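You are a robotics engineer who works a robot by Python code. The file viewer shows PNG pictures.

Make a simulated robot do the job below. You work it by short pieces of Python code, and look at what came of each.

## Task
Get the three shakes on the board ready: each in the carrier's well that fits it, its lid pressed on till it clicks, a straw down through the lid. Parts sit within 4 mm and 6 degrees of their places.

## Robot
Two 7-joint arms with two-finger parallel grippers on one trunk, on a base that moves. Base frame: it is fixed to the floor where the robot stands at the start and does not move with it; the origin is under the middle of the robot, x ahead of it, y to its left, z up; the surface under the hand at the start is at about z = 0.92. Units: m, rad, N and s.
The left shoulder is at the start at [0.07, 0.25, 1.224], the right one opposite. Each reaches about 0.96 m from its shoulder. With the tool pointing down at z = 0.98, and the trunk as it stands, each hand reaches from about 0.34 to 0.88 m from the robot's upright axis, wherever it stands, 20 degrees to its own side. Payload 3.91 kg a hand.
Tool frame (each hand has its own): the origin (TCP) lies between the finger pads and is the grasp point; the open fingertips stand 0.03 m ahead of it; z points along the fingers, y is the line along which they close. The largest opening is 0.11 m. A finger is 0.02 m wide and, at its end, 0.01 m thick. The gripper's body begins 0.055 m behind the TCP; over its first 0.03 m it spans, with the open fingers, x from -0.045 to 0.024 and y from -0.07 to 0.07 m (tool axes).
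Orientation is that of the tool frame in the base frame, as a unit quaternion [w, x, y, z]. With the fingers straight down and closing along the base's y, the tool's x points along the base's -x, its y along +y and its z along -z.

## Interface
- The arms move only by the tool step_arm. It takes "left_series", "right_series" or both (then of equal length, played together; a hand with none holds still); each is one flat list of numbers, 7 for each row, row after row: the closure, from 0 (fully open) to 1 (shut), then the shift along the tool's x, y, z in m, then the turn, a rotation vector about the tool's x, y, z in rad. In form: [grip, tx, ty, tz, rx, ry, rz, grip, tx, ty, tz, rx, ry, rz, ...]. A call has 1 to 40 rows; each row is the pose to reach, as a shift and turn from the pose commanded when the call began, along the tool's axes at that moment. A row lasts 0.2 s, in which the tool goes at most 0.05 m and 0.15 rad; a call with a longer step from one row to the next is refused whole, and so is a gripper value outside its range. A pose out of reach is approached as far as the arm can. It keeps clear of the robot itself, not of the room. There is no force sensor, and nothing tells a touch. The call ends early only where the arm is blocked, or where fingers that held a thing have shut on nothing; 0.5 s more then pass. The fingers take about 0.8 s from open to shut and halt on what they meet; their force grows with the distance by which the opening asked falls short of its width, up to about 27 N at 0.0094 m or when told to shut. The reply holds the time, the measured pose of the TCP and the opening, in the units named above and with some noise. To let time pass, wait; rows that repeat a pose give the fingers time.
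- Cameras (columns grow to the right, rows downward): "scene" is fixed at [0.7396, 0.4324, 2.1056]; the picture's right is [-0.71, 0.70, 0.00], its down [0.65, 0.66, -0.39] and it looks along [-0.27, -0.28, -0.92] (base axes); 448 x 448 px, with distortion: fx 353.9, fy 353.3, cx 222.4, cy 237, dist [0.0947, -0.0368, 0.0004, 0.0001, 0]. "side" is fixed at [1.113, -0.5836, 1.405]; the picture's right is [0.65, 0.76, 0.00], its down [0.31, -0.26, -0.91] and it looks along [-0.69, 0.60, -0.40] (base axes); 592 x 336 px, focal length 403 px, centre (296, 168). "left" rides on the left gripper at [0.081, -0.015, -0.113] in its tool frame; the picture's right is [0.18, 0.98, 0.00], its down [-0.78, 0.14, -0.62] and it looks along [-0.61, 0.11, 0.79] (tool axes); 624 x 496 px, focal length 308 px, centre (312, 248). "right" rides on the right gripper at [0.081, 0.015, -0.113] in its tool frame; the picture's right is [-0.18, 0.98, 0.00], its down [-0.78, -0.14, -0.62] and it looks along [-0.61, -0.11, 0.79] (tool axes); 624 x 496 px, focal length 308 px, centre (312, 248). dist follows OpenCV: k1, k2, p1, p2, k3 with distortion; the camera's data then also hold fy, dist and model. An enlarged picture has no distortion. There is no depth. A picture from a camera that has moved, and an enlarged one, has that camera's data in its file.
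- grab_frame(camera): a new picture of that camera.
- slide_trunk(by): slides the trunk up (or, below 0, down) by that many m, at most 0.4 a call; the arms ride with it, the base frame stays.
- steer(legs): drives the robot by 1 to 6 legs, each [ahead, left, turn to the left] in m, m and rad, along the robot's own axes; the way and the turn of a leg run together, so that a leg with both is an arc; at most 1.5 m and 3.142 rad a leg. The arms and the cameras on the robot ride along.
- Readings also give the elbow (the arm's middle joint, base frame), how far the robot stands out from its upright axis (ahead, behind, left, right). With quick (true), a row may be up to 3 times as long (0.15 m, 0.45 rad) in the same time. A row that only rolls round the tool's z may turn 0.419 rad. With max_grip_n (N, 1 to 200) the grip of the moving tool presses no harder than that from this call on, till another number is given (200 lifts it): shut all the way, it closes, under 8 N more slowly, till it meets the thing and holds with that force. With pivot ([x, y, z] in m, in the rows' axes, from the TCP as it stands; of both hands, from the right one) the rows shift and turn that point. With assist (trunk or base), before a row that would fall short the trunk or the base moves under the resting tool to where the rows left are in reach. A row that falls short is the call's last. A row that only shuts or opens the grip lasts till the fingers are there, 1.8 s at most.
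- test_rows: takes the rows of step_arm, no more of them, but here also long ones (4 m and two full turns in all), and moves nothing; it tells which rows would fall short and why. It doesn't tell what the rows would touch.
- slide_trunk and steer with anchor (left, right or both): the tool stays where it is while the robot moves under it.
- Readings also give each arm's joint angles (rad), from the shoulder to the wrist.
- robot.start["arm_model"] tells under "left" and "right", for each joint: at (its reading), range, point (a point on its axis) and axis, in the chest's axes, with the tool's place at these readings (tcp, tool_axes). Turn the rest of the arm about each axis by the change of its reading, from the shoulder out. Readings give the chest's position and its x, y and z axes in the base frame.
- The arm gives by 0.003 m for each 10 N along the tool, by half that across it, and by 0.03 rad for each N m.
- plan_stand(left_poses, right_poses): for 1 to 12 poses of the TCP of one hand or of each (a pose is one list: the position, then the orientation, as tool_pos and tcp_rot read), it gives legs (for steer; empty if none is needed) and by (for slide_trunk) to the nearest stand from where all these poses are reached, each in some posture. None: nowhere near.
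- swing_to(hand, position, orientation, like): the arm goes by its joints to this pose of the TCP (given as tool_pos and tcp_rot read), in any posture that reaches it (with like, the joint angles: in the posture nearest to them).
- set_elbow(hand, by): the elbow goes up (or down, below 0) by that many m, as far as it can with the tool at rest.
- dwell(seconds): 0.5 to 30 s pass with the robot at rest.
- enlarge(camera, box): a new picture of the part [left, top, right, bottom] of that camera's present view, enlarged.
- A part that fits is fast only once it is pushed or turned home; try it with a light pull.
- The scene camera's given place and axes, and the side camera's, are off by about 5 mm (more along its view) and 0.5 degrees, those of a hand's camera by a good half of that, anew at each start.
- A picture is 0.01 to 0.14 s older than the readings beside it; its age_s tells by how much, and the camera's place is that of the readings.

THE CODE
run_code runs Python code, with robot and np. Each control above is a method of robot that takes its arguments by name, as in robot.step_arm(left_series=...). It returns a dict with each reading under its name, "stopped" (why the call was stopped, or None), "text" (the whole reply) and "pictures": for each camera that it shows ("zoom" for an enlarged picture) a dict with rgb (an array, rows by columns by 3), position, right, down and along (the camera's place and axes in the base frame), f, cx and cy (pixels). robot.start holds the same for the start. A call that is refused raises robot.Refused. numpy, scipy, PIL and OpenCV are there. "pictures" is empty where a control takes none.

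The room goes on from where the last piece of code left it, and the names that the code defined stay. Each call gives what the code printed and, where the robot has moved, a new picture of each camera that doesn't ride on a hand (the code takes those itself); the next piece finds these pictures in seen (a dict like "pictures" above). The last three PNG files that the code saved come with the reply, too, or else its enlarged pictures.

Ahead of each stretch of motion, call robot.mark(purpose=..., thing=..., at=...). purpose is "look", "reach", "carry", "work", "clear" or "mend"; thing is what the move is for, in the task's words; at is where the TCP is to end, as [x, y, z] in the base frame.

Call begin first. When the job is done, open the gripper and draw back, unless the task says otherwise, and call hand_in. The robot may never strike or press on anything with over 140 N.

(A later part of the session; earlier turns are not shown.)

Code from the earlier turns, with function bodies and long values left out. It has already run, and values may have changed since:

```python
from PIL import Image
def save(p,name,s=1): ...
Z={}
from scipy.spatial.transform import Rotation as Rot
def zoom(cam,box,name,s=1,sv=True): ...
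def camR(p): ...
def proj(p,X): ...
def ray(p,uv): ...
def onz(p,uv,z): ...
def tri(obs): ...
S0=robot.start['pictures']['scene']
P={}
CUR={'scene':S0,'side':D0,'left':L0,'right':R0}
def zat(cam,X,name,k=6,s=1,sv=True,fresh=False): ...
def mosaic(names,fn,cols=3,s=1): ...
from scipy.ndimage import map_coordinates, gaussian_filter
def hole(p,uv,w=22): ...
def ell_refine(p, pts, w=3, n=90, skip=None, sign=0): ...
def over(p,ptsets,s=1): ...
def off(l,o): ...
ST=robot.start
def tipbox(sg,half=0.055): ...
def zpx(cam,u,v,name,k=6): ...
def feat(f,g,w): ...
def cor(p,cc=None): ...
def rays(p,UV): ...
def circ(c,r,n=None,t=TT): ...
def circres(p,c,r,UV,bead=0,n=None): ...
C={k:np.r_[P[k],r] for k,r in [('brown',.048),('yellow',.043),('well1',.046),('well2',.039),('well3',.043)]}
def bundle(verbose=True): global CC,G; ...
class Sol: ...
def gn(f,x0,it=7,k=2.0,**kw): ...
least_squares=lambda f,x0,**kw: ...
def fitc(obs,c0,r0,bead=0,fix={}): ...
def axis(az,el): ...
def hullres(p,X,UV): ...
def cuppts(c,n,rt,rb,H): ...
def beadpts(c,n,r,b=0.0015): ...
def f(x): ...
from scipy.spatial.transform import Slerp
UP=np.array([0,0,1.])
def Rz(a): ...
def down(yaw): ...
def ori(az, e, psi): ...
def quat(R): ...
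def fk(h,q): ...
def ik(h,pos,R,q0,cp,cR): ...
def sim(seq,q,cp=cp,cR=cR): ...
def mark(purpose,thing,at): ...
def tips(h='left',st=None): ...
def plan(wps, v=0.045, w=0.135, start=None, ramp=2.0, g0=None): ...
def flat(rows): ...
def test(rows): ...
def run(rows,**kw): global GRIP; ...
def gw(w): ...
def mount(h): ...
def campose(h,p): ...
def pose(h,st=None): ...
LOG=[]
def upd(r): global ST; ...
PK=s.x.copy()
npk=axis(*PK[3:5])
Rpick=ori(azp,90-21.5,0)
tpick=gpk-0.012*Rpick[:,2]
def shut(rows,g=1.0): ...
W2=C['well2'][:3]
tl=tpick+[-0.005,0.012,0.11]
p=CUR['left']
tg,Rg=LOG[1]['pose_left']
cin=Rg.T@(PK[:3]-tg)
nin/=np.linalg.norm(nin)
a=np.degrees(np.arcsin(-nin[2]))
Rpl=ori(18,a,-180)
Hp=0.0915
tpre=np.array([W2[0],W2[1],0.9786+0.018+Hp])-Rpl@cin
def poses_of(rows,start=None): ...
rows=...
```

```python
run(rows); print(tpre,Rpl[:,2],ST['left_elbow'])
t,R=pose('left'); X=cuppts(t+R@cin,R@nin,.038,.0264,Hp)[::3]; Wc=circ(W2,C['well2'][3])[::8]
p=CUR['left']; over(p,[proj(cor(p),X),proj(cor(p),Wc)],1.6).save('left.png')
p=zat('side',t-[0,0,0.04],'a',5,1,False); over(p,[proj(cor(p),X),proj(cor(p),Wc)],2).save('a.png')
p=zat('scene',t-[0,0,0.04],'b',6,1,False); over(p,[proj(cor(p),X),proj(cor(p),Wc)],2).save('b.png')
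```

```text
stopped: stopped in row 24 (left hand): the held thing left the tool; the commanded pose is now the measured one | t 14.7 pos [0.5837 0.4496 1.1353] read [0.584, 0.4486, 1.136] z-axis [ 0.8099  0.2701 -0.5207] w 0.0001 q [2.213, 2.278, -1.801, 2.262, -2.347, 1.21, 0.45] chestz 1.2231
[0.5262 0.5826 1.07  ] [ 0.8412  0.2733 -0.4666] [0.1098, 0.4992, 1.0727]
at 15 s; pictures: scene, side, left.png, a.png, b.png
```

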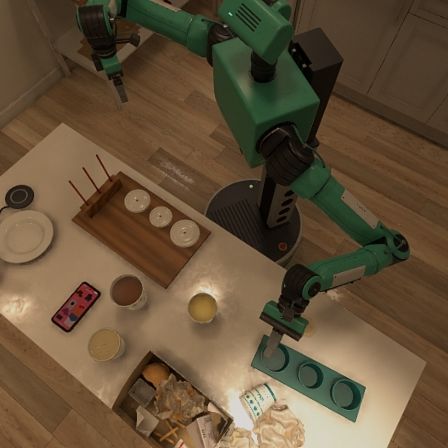

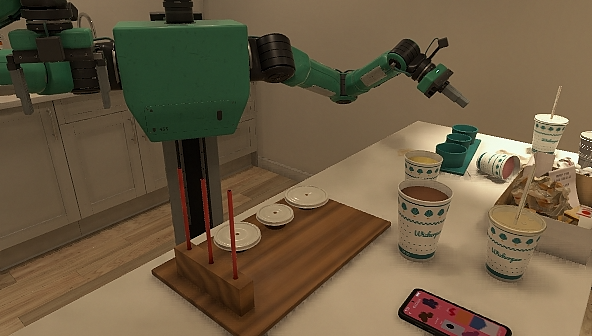

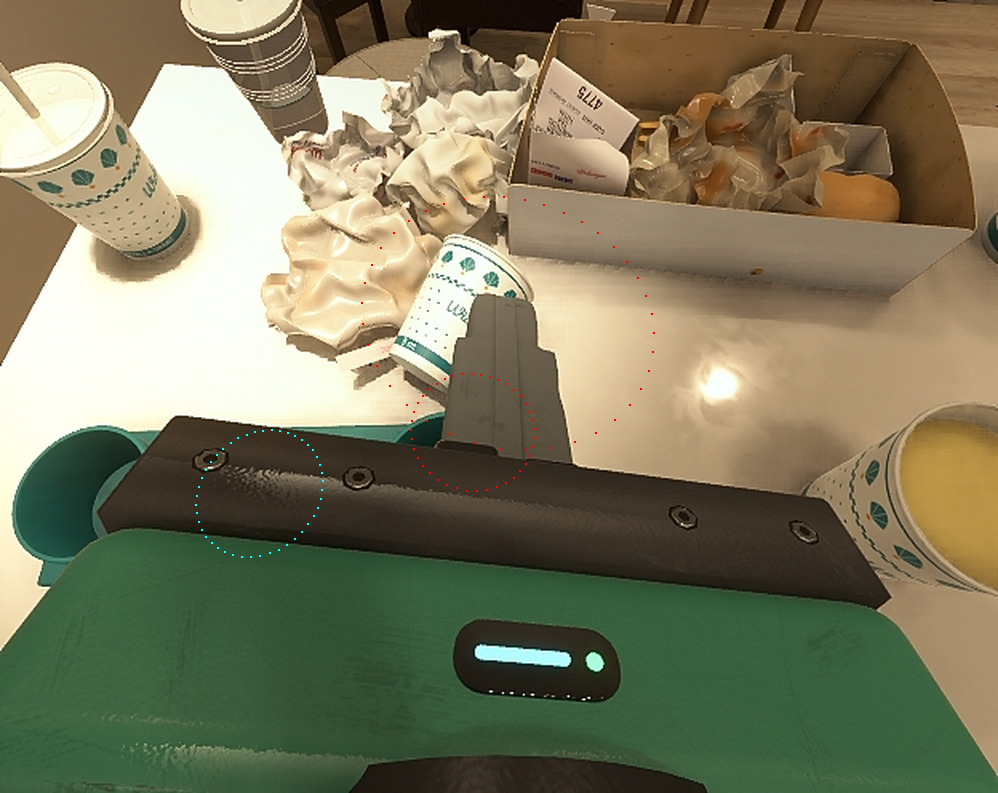

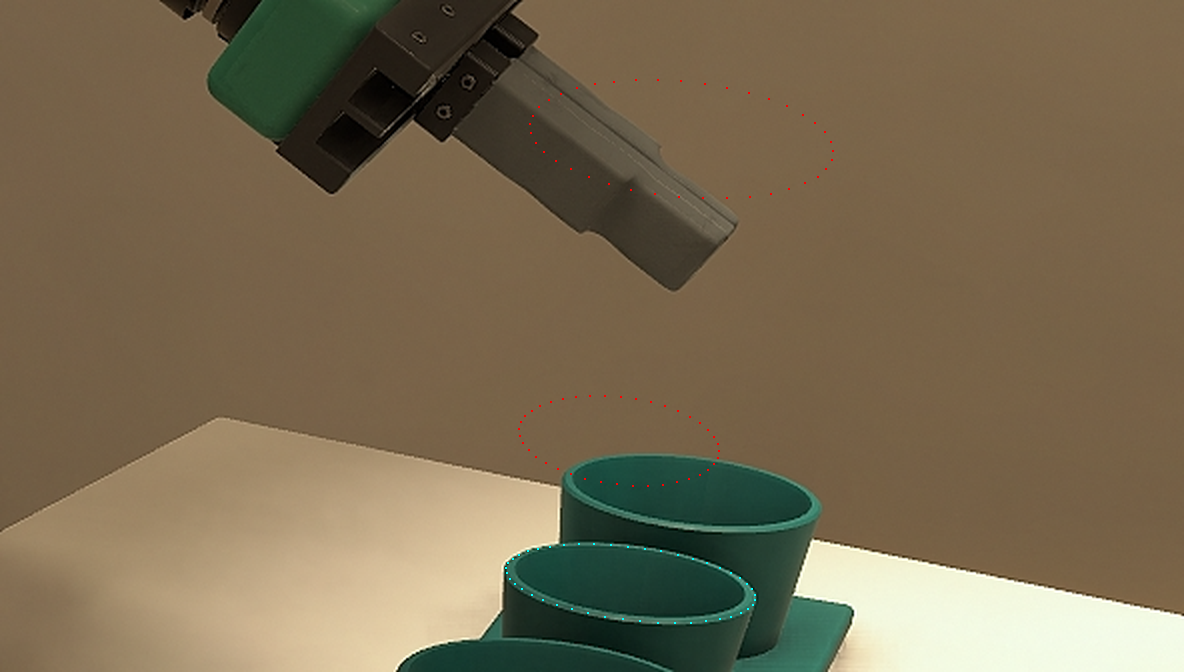

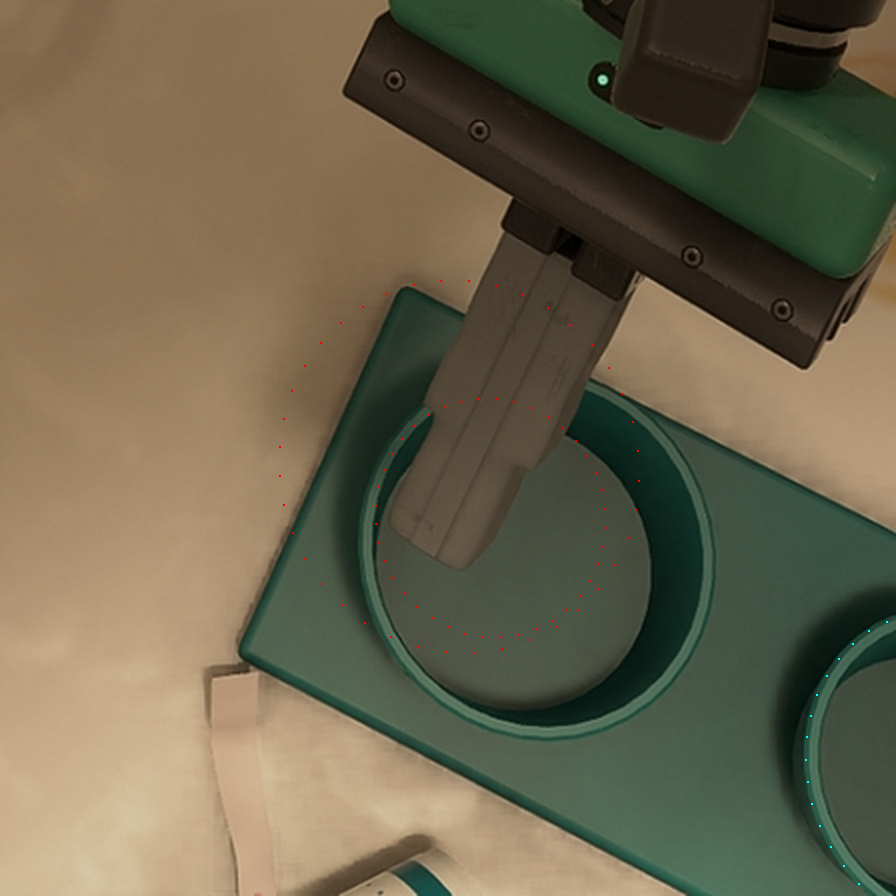

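```python
zoom('scene',[205,330,325,448],'a',2.2)
zoom('side',[440,125,560,200],'b',2)
S2=robot.grab_frame(camera='scene')['pictures']['scene']
mosaic([Image.fromarray(s['rgb'][270:448,100:400]) for s in(S0,S2)],'m1.png',1,3.5)
```

```text
at 15 s; pictures: a.png, b.png, m1.png
```

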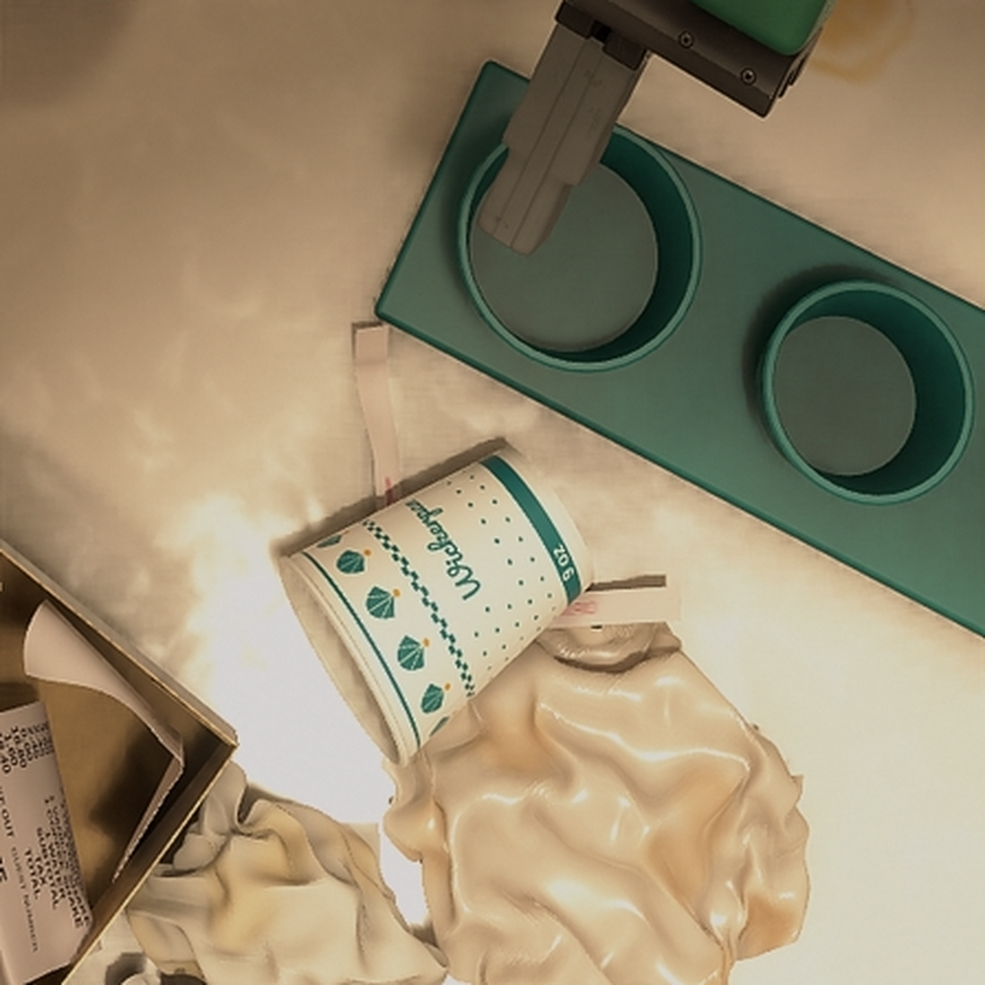

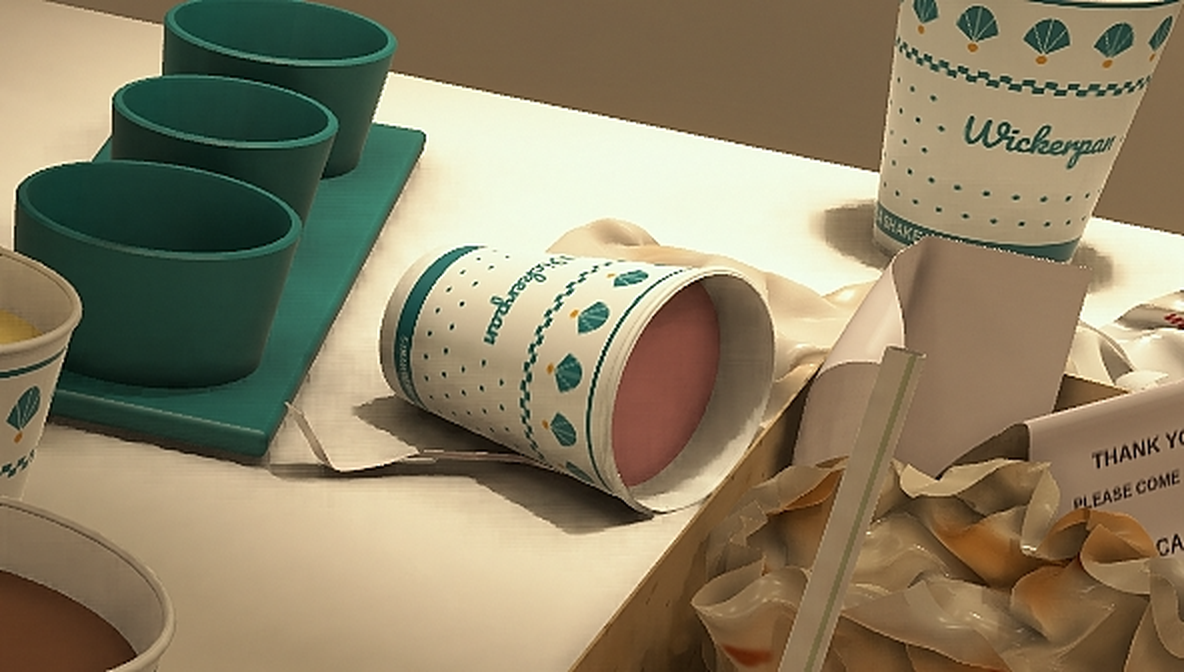

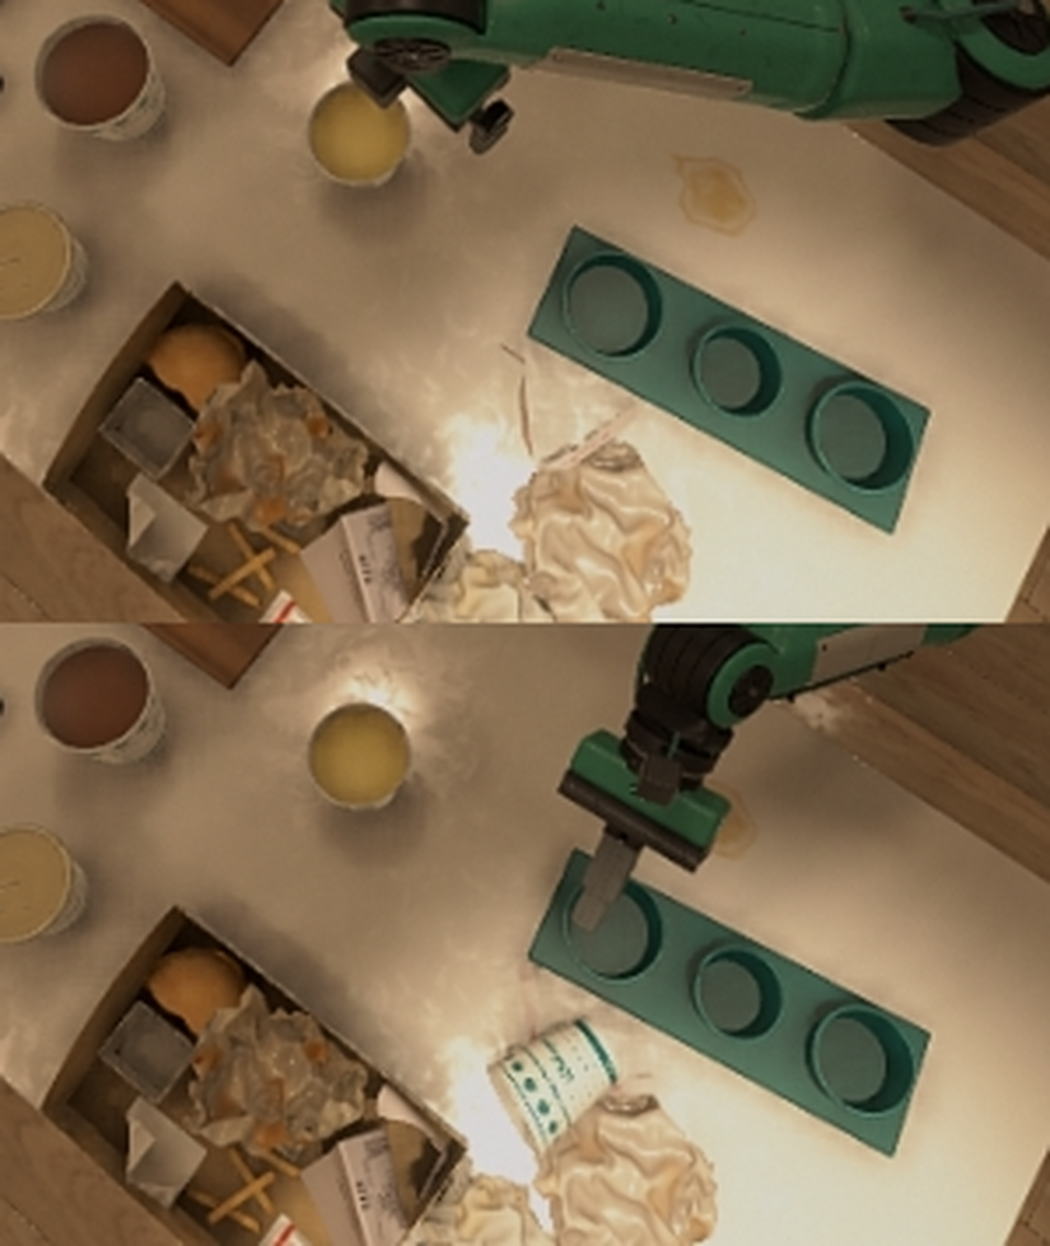

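```python
c0=np.array([0.715,0.52,0.96])
zat('scene',c0,'scene_p2',5,2.2); zat('side',c0,'side_p2',6,2); zat('left',c0+[0.02,0.04,0],'left_p2',3,1.8)
```

```text
at 15 s; pictures: scene_p2.png, side_p2.png, left_p2.png
```

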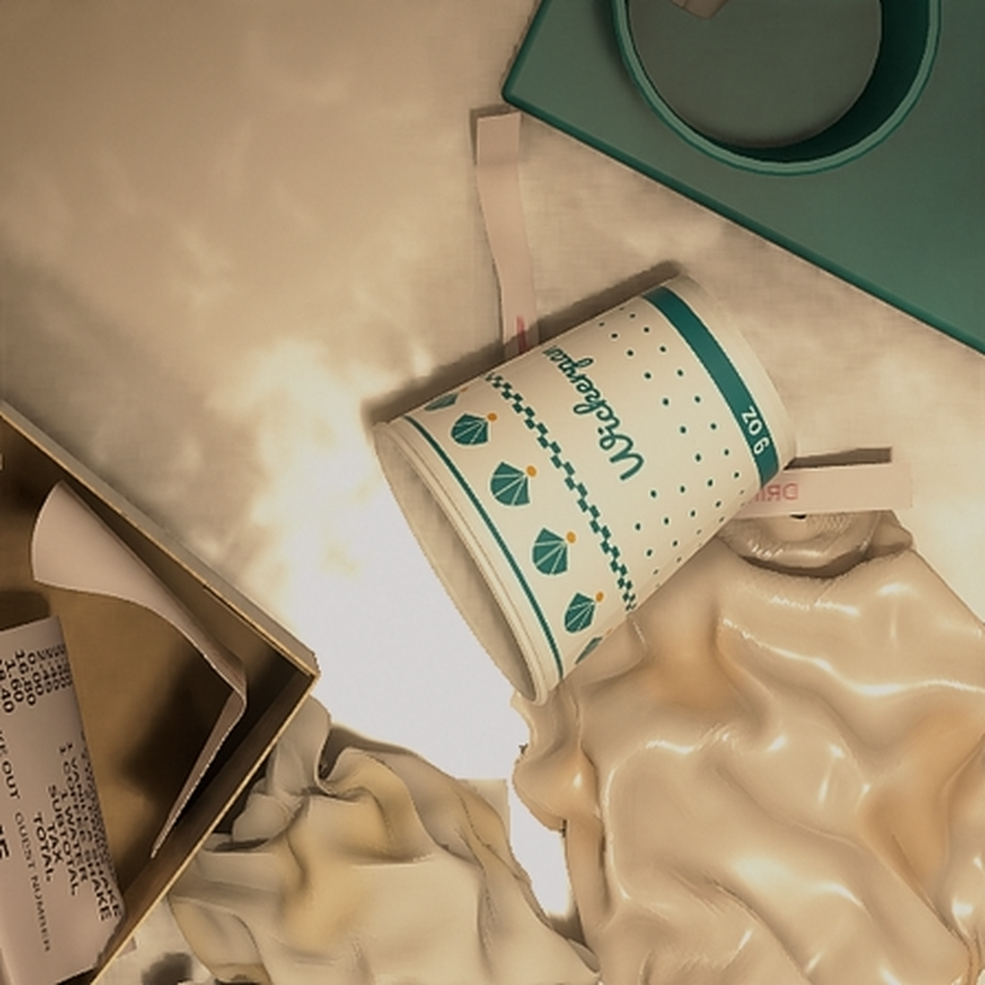

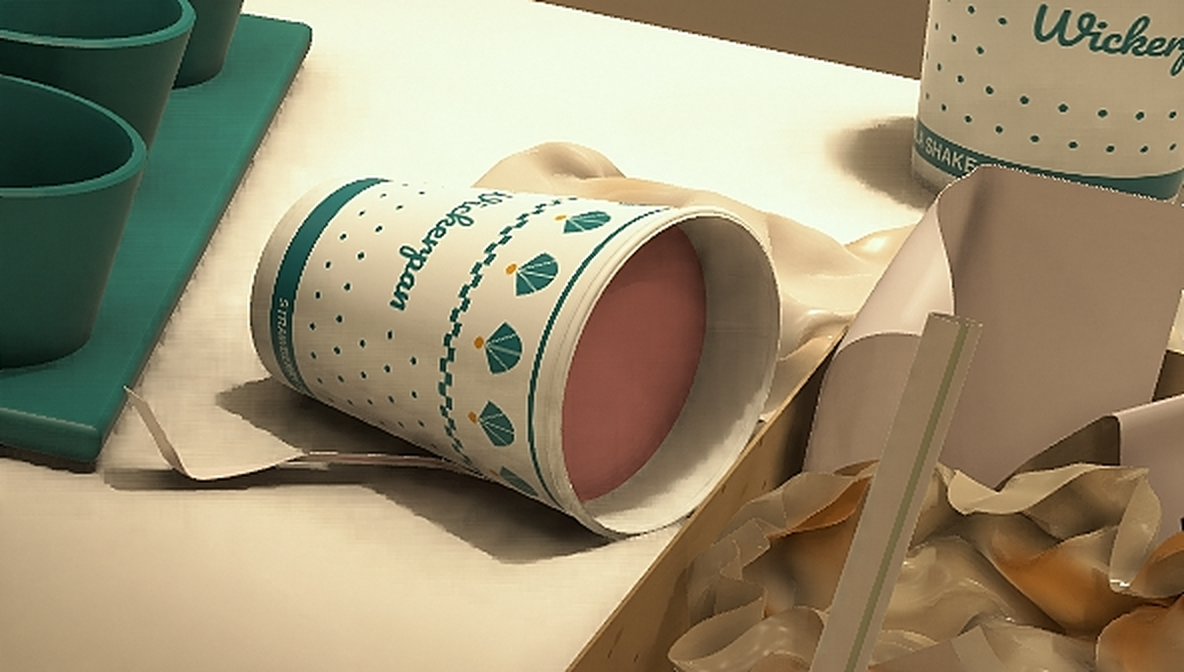

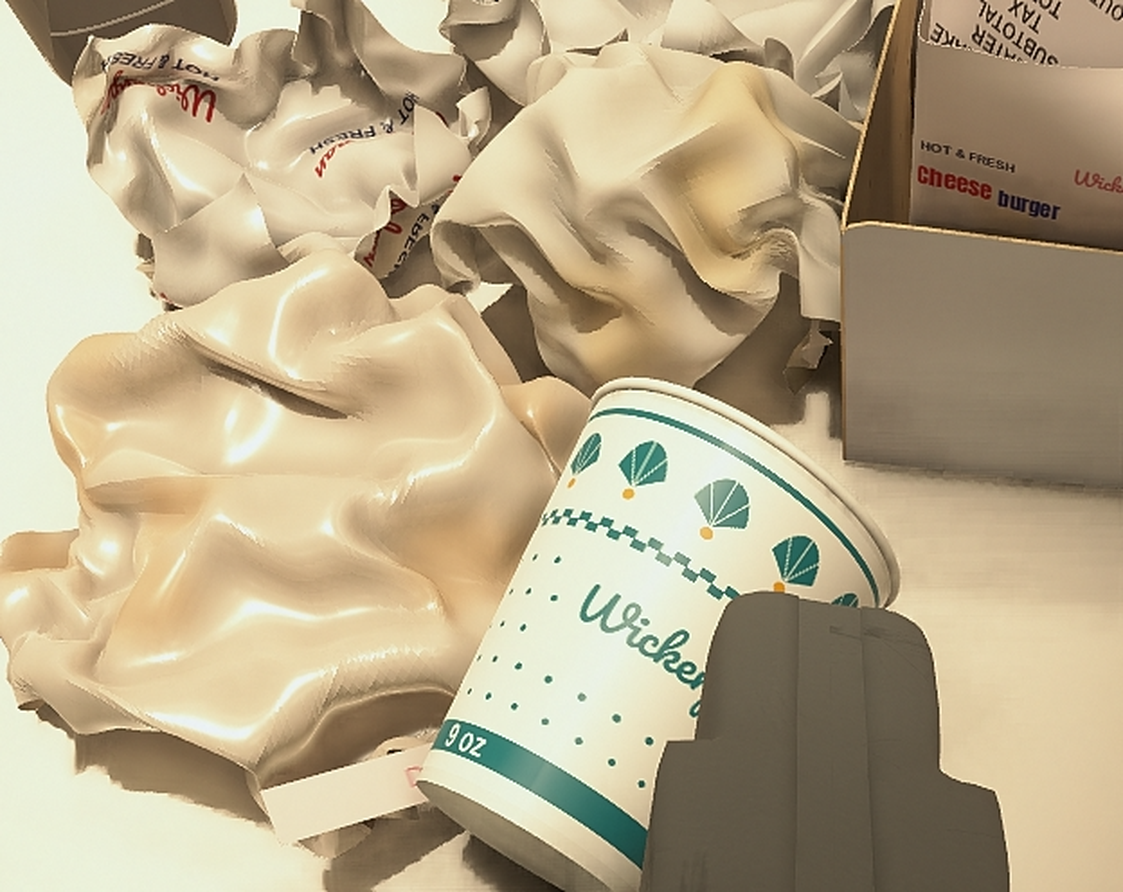

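```python
body2={'scene_p2':(2.2,[(420,405),(485,371),(560,332),(650,288),(682,275),(778,472),(700,550),(635,612),(580,664),(795,447)]),
'side_p2':(2,[(390,179),(500,191),(600,201),(660,206),(340,178),(290,208),(258,265),(250,320),(262,362),(300,392),(400,439),(480,473),(540,500)]),
'left_p2':(1.8,[(583,428),(540,515),(490,622),(444,720),(416,780),(440,810),(480,843),(540,880)])}
bead2={'scene_p2':(2.2,[(374,430),(382,470),(420,545),(470,625),(510,680),(540,704)]),
'side_p2':(2,[(700,206),(745,222),(775,270),(781,330),(770,395),(690,516),(630,539),(595,528)]),
'left_p2':(1.8,[(592,398),(635,376),(700,390),(770,425),(840,480),(885,535),(901,580)])}
def fitcup(body,bead,x0,fixed=None):
    def f(x):
        if fixed is not None: x=np.r_[x,fixed]
        n=axis(x[3],x[4]); r=[]
        for k,(s,v) in body.items(): r.append(hullres(cor(Z[k]),cuppts(x[:3],n,x[5],x[6],x[7]),np.array(v)/s))
        for k,(s,v) in bead.items(): r.append(hullres(cor(Z[k]),np.vstack([beadpts(x[:3],n,x[5]),cuppts(x[:3],n,x[5],x[6],x[7])]),np.array(v)/s))
        return np.concatenate(r)
    s=gn(f,x0,15); print(s.x,np.degrees(s.x[3:5]),s.fun.std()); return s.x
PK2=fitcup(body2,bead2,[0.755,0.515,0.96,-0.2,0.05,0.0375,0.0264,0.0915]); n2=axis(*PK2[3:5])
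print(cuppts(PK2[:3],n2,*PK2[5:8])[120:,2].min(),beadpts(PK2[:3],n2,PK2[5])[:,2].min())
ps,pl,pd=cor(Z['scene_p2']),cor(Z['left_p2']),cor(Z['side_p2'])
for nm,a_,b_ in[('wrapend',(912,463),(288,845)),('wrapend2',(912,508),(261,791)),('box',(318,672),(846,226)),('fold',(745,560),(440,688)),('fold2',(830,576),(310,722)),('ridge',(553,690),(512,420)),('bump',(545,800),(545,378)),('ridge2',(625,840),(440,310)),('mid',(770,735),(370,498))]:
    print(nm,tri([(ps,np.array(a_)/2.2),(pl,np.array(b_)/1.8)]))
# plane sweep for the paper's height
xs=np.arange(0.66,0.82,0.0005); ys=np.arange(0.54,0.68,0.0005); XX,YY=np.meshgrid(xs,ys,indexing='ij')
def ortho(p,z):
    uv=proj(p,np.c_[XX.ravel(),YY.ravel(),np.full(XX.size,z)])-0.5
    return np.stack([map_coordinates(p['rgb'][...,c].astype(float),[uv[:,1],uv[:,0]],order=1).reshape(XX.shape) for c in range(3)],2)
mosaic([Image.fromarray(ortho(ps,0.94).astype(np.uint8))]+[Image.fromarray(ortho(pl,z).astype(np.uint8)) for z in(0.925,0.935,0.945,0.955,0.965)],'m1.png',3,1.7)
```

```text
[ 0.7319  0.5169  0.9569 -0.2065  0.111   0.038   0.0279  0.0892] [-11.8341   6.359 ] 1.566048631070533
0.9193151300271499 0.9176546872580589
wrapend (array([0.6295, 0.5832, 0.9538]), [1.1, 1.1])
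wrapend2 (array([0.6376, 0.5901, 0.9594]), [0.4, 0.4])
box (array([0.7744, 0.5059, 1.0003]), [0.5, 0.5])
fold (array([0.677 , 0.5696, 0.9455]), [0.0, 0.0])
fold2 (array([0.662 , 0.5901, 0.9474]), [3.1, 3.1])
ridge (array([0.7318, 0.5592, 0.9742]), [8.1, 8.1])
bump (array([0.7548, 0.5712, 0.9553]), [1.4, 1.4])
ridge2 (array([0.7467, 0.5879, 0.9808]), [0.9, 0.9])
mid (array([0.7054, 0.5962, 0.9651]), [3.4, 3.4])
at 15 s; pictures: m1.png
```

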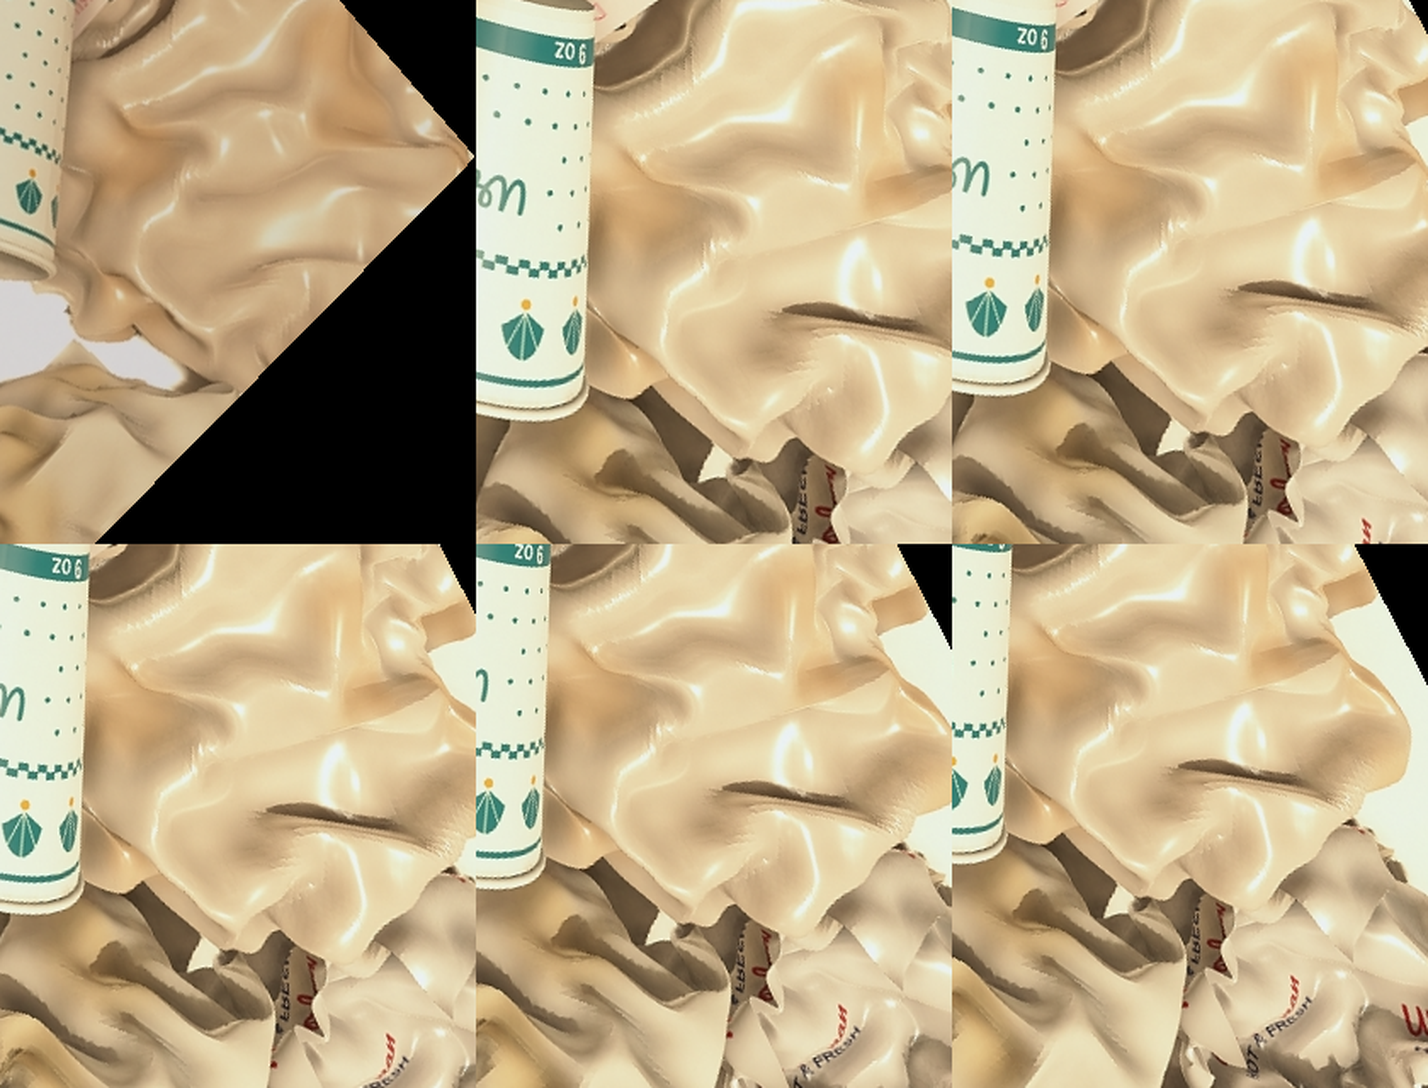

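```python
for nm,o in[('rcpt tipA',[(ps,np.array((245,697))/2.2),(pd,np.array((980,166))/2),(pl,np.array((922,42))/1.8)]),('rcpt tipA2',[(ps,np.array((245,697))/2.2),(pd,np.array((980,166))/2)]),
 ('rcpt tipB',[(ps,np.array((154,857))/2.2),(cor(Z['b']),np.array((1088,266))/2)]),('rcpt C',[(ps,np.array((60,590))/2.2),(pd,np.array((900,333))/2)])]:
    print(nm,tri(o))
t,R=pose('left')
hc=t+R@[0.088,-0.016,-0.122]
M=mount('left')[1]
box=np.array([mount('left')[0]+M.T@[a,b,c] for a in(-.014,.014) for b in(-.014,.014) for c in(-.026,0)])
ims=[]
for c in('side','scene'):
    p=zat(c,hc,'h'+c,5,1,False); ims.append(over(p,[proj(cor(p),t+box@R.T),proj(cor(p),tips())],1.6))
mosaic(ims,'m1.png',2)
```

```text
rcpt tipA (array([0.79  , 0.4953, 1.0317]), [0.6, 0.9, 1.3])
rcpt tipA2 (array([0.7898, 0.4948, 1.031 ]), [0.1, 0.1])
rcpt tipB (array([0.829 , 0.5036, 1.0319]), [0.4, 0.4])
rcpt C (array([0.8027, 0.4453, 1.0101]), [4.5, 4.5])
at 15 s; pictures: m1.png
```

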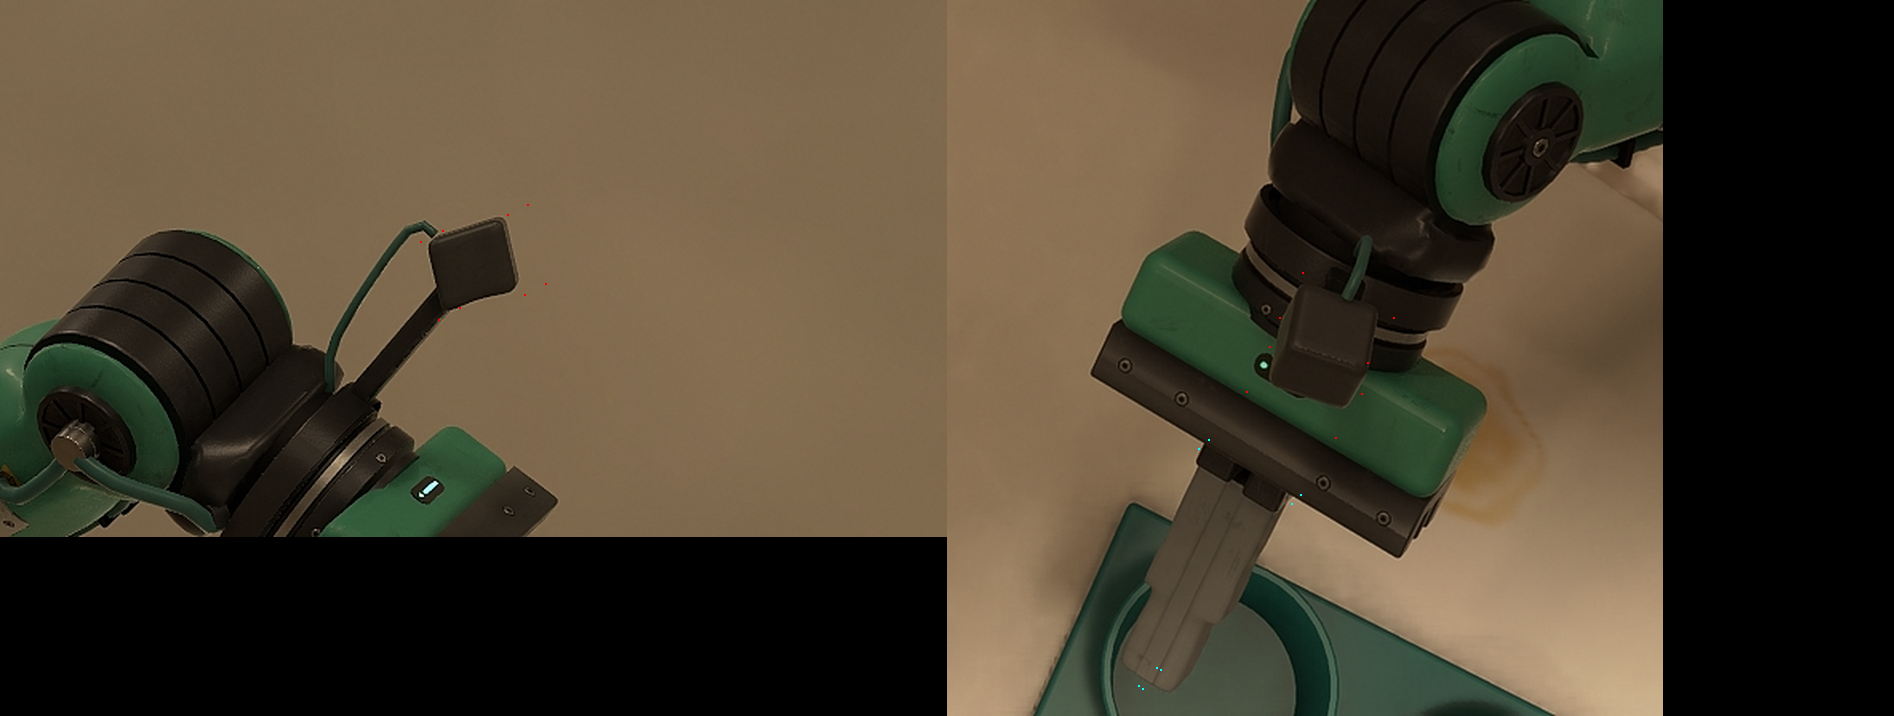

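```python
def grasp_frame(c,n,a,beta,d,e):
    a,beta=np.radians([a,beta]); l=np.cross(UP,n); l/=np.linalg.norm(l); u=np.cross(n,l); w=u*np.cos(beta)-l*np.sin(beta)
    z=-(w*np.cos(a)+n*np.sin(a)); x=n*np.cos(a)-w*np.sin(a); R=np.c_[x,np.cross(z,x),z]
    return c-d*n-(0.03-e)*z,R
tp2,Rp2=grasp_frame(PK2[:3],n2,14,15,0.023,0.019); print(tp2,Rp2)
fb=np.array([[x,y,0.03] for x in(-.01,.01) for y in(-.051,-.041,.041,.051)]); print(tp2+fb@Rp2.T); print('cam',(tp2+box@Rp2.T).min(0),(tp2+box@Rp2.T).max(0))
bb=np.array([[x,y,-.05] for x in(-.024,.024) for y in(-.06,.06)]); print(tp2+bb@Rp2.T)
pre2=tp2-0.07*Rp2[:,2]
t,R=pose('left'); Rm=Slerp([0,1],Rot.from_matrix([R,Rp2]))(0.85).as_matrix()
rows=plan([(tp2-0.13*Rp2[:,2]-[0.025,0,0],Rm,gw(.084)),(pre2,Rp2,gw(.084))]); test(rows)
test(plan([(tp2-0.13*Rp2[:,2]-[0.025,0,0],Rm,gw(.084)),(pre2,Rp2,gw(.084)),(tp2,Rp2,0.3)]))
cp=np.array(ST['chest position']); cR=np.array(ST['chest axes']).T
q1=sim([('pre',pre2,Rp2),('pick',tp2,Rp2),('b',[.66,.53,1.09],ori(-5,60,-180)),('c',[.56,.58,1.09],ori(-5,25,-180)),('d',[.525,.586,1.06],ori(-5,14,-180)),('e',[.525,.586,1.0],ori(-5,14,-180))],np.array(ST['left_joint angles']),cp,cR)
q1=sim([('pick',tp2,Rp2),('b',[.66,.53,1.09],ori(5,60,-180)),('c',[.56,.58,1.09],ori(20,25,-180)),('d',[.525,.586,1.06],ori(25,14,-180)),('e',[.525,.586,1.0],ori(25,14,-180))],np.array(ST['left_joint angles']),cp,cR)
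```

```text
[0.7104 0.5185 0.9649] [[ 0.982  -0.17   -0.0822]
 [-0.1418 -0.9513  0.2738]
 [-0.1248 -0.2572 -0.9583]]
[[0.7068 0.5767 0.9505]
 [0.7051 0.5672 0.9479]
 [0.6912 0.4892 0.9268]
 [0.6895 0.4797 0.9243]
 [0.7265 0.5739 0.948 ]
 [0.7248 0.5643 0.9454]
 [0.7108 0.4863 0.9243]
 [0.7091 0.4768 0.9218]]
cam [0.7912 0.4687 1.0542] [0.8296 0.5061 1.0985]
[[0.7012 0.5653 1.0312]
 [0.6808 0.4512 1.0004]
 [0.7483 0.5585 1.0252]
 [0.7279 0.4444 0.9944]]
11 rows: every row is in reach
13 rows: every row is in reach
pre [ 1.94  1.49 -2.    1.29 -1.79  1.65  0.  ] 0.0003 [0.36 0.49 1.23]
pick [ 1.83  1.49 -2.08  1.24 -1.74  1.47 -0.  ] 0.0 [0.36 0.49 1.23]
b [ 2.05  1.95 -1.76  1.61 -1.71  1.31 -0.05] 0.0001 [0.21 0.53 1.16]
c [ 2.32  2.44 -1.73  1.81 -1.61  0.96 -0.46] 0.0001 [0.07 0.47 1.02]
d [ 2.15  2.57 -1.81  1.81 -1.21  0.63 -0.81] 0.0005 [0.01 0.46 1.04]
e [ 2.1   2.57 -1.96  1.75 -0.99  0.5  -1.08] 0.0003 [0.   0.46 1.05]
pick [ 1.83  1.49 -2.07  1.24 -1.74  1.47  0.  ] 0.0004 [0.36 0.49 1.23]
b [ 2.03  1.95 -1.76  1.65 -1.81  1.31  0.17] 0.0001 [0.21 0.53 1.16]
c [ 2.28  2.46 -1.81  2.01 -2.27  0.89  0.29] 0.0002 [0.06 0.47 1.03]
d [ 2.05  2.57 -1.92  2.06 -2.72  0.51  0.79] 0.0006 [-0.01  0.46  1.07]
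e [ 2.08  2.57 -2.04  1.98 -2.86  0.42  0.88] 0.0326 [-0.    0.46  1.06]
at 15 s; pictures: scene, side
```

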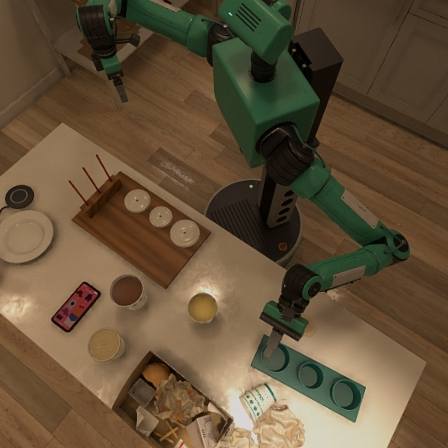

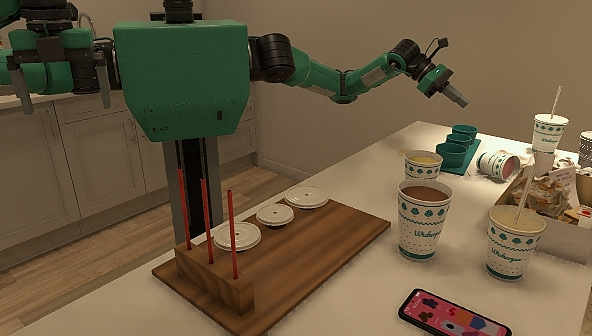

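```python
mark('mend','small shake',tp2)
run(rows); print(pre2,Rp2[:,2])
def fpts(t,R,half):
    out=[]
    for sg in(-1,1):
        for x in np.linspace(-.01,.01,9):
            for y in(0,.01): out.append([x,sg*(half+y),.03])
        for x in(-.01,.01):
            for y in np.linspace(0,.01,5): out.append([x,sg*(half+y),.03])
    return t+np.array(out)@R.T
F_=fpts(tp2,Rp2,0.041); X=cuppts(PK2[:3],n2,*PK2[5:8])[::2]
over(Z['scene_p2'],[proj(ps,F_)],2).save('a.png')
p=zat('left',tp2,'left_p3',2.2,1,False); over(p,[proj(cor(p),F_),proj(cor(p),X)],1.8).save('b.png')
p=zat('side',tp2,'side_p3',6,1,False); over(p,[proj(cor(p),F_),proj(cor(p),X),proj(cor(p),tips())],2).save('c.png')
```

```text
stopped: None | t 18.3 pos [0.7151 0.4983 1.0329] read [0.7157, 0.4969, 1.0328] z-axis [-0.0817  0.2734 -0.9584] w 0.0841 q [1.876, 1.513, -1.915, 1.311, -1.805, 1.665, 0.007] chestz 1.2232
[0.7162 0.4994 1.032 ] [-0.0822  0.2738 -0.9583]
at 18 s; pictures: scene, side, a.png, b.png, c.png
```

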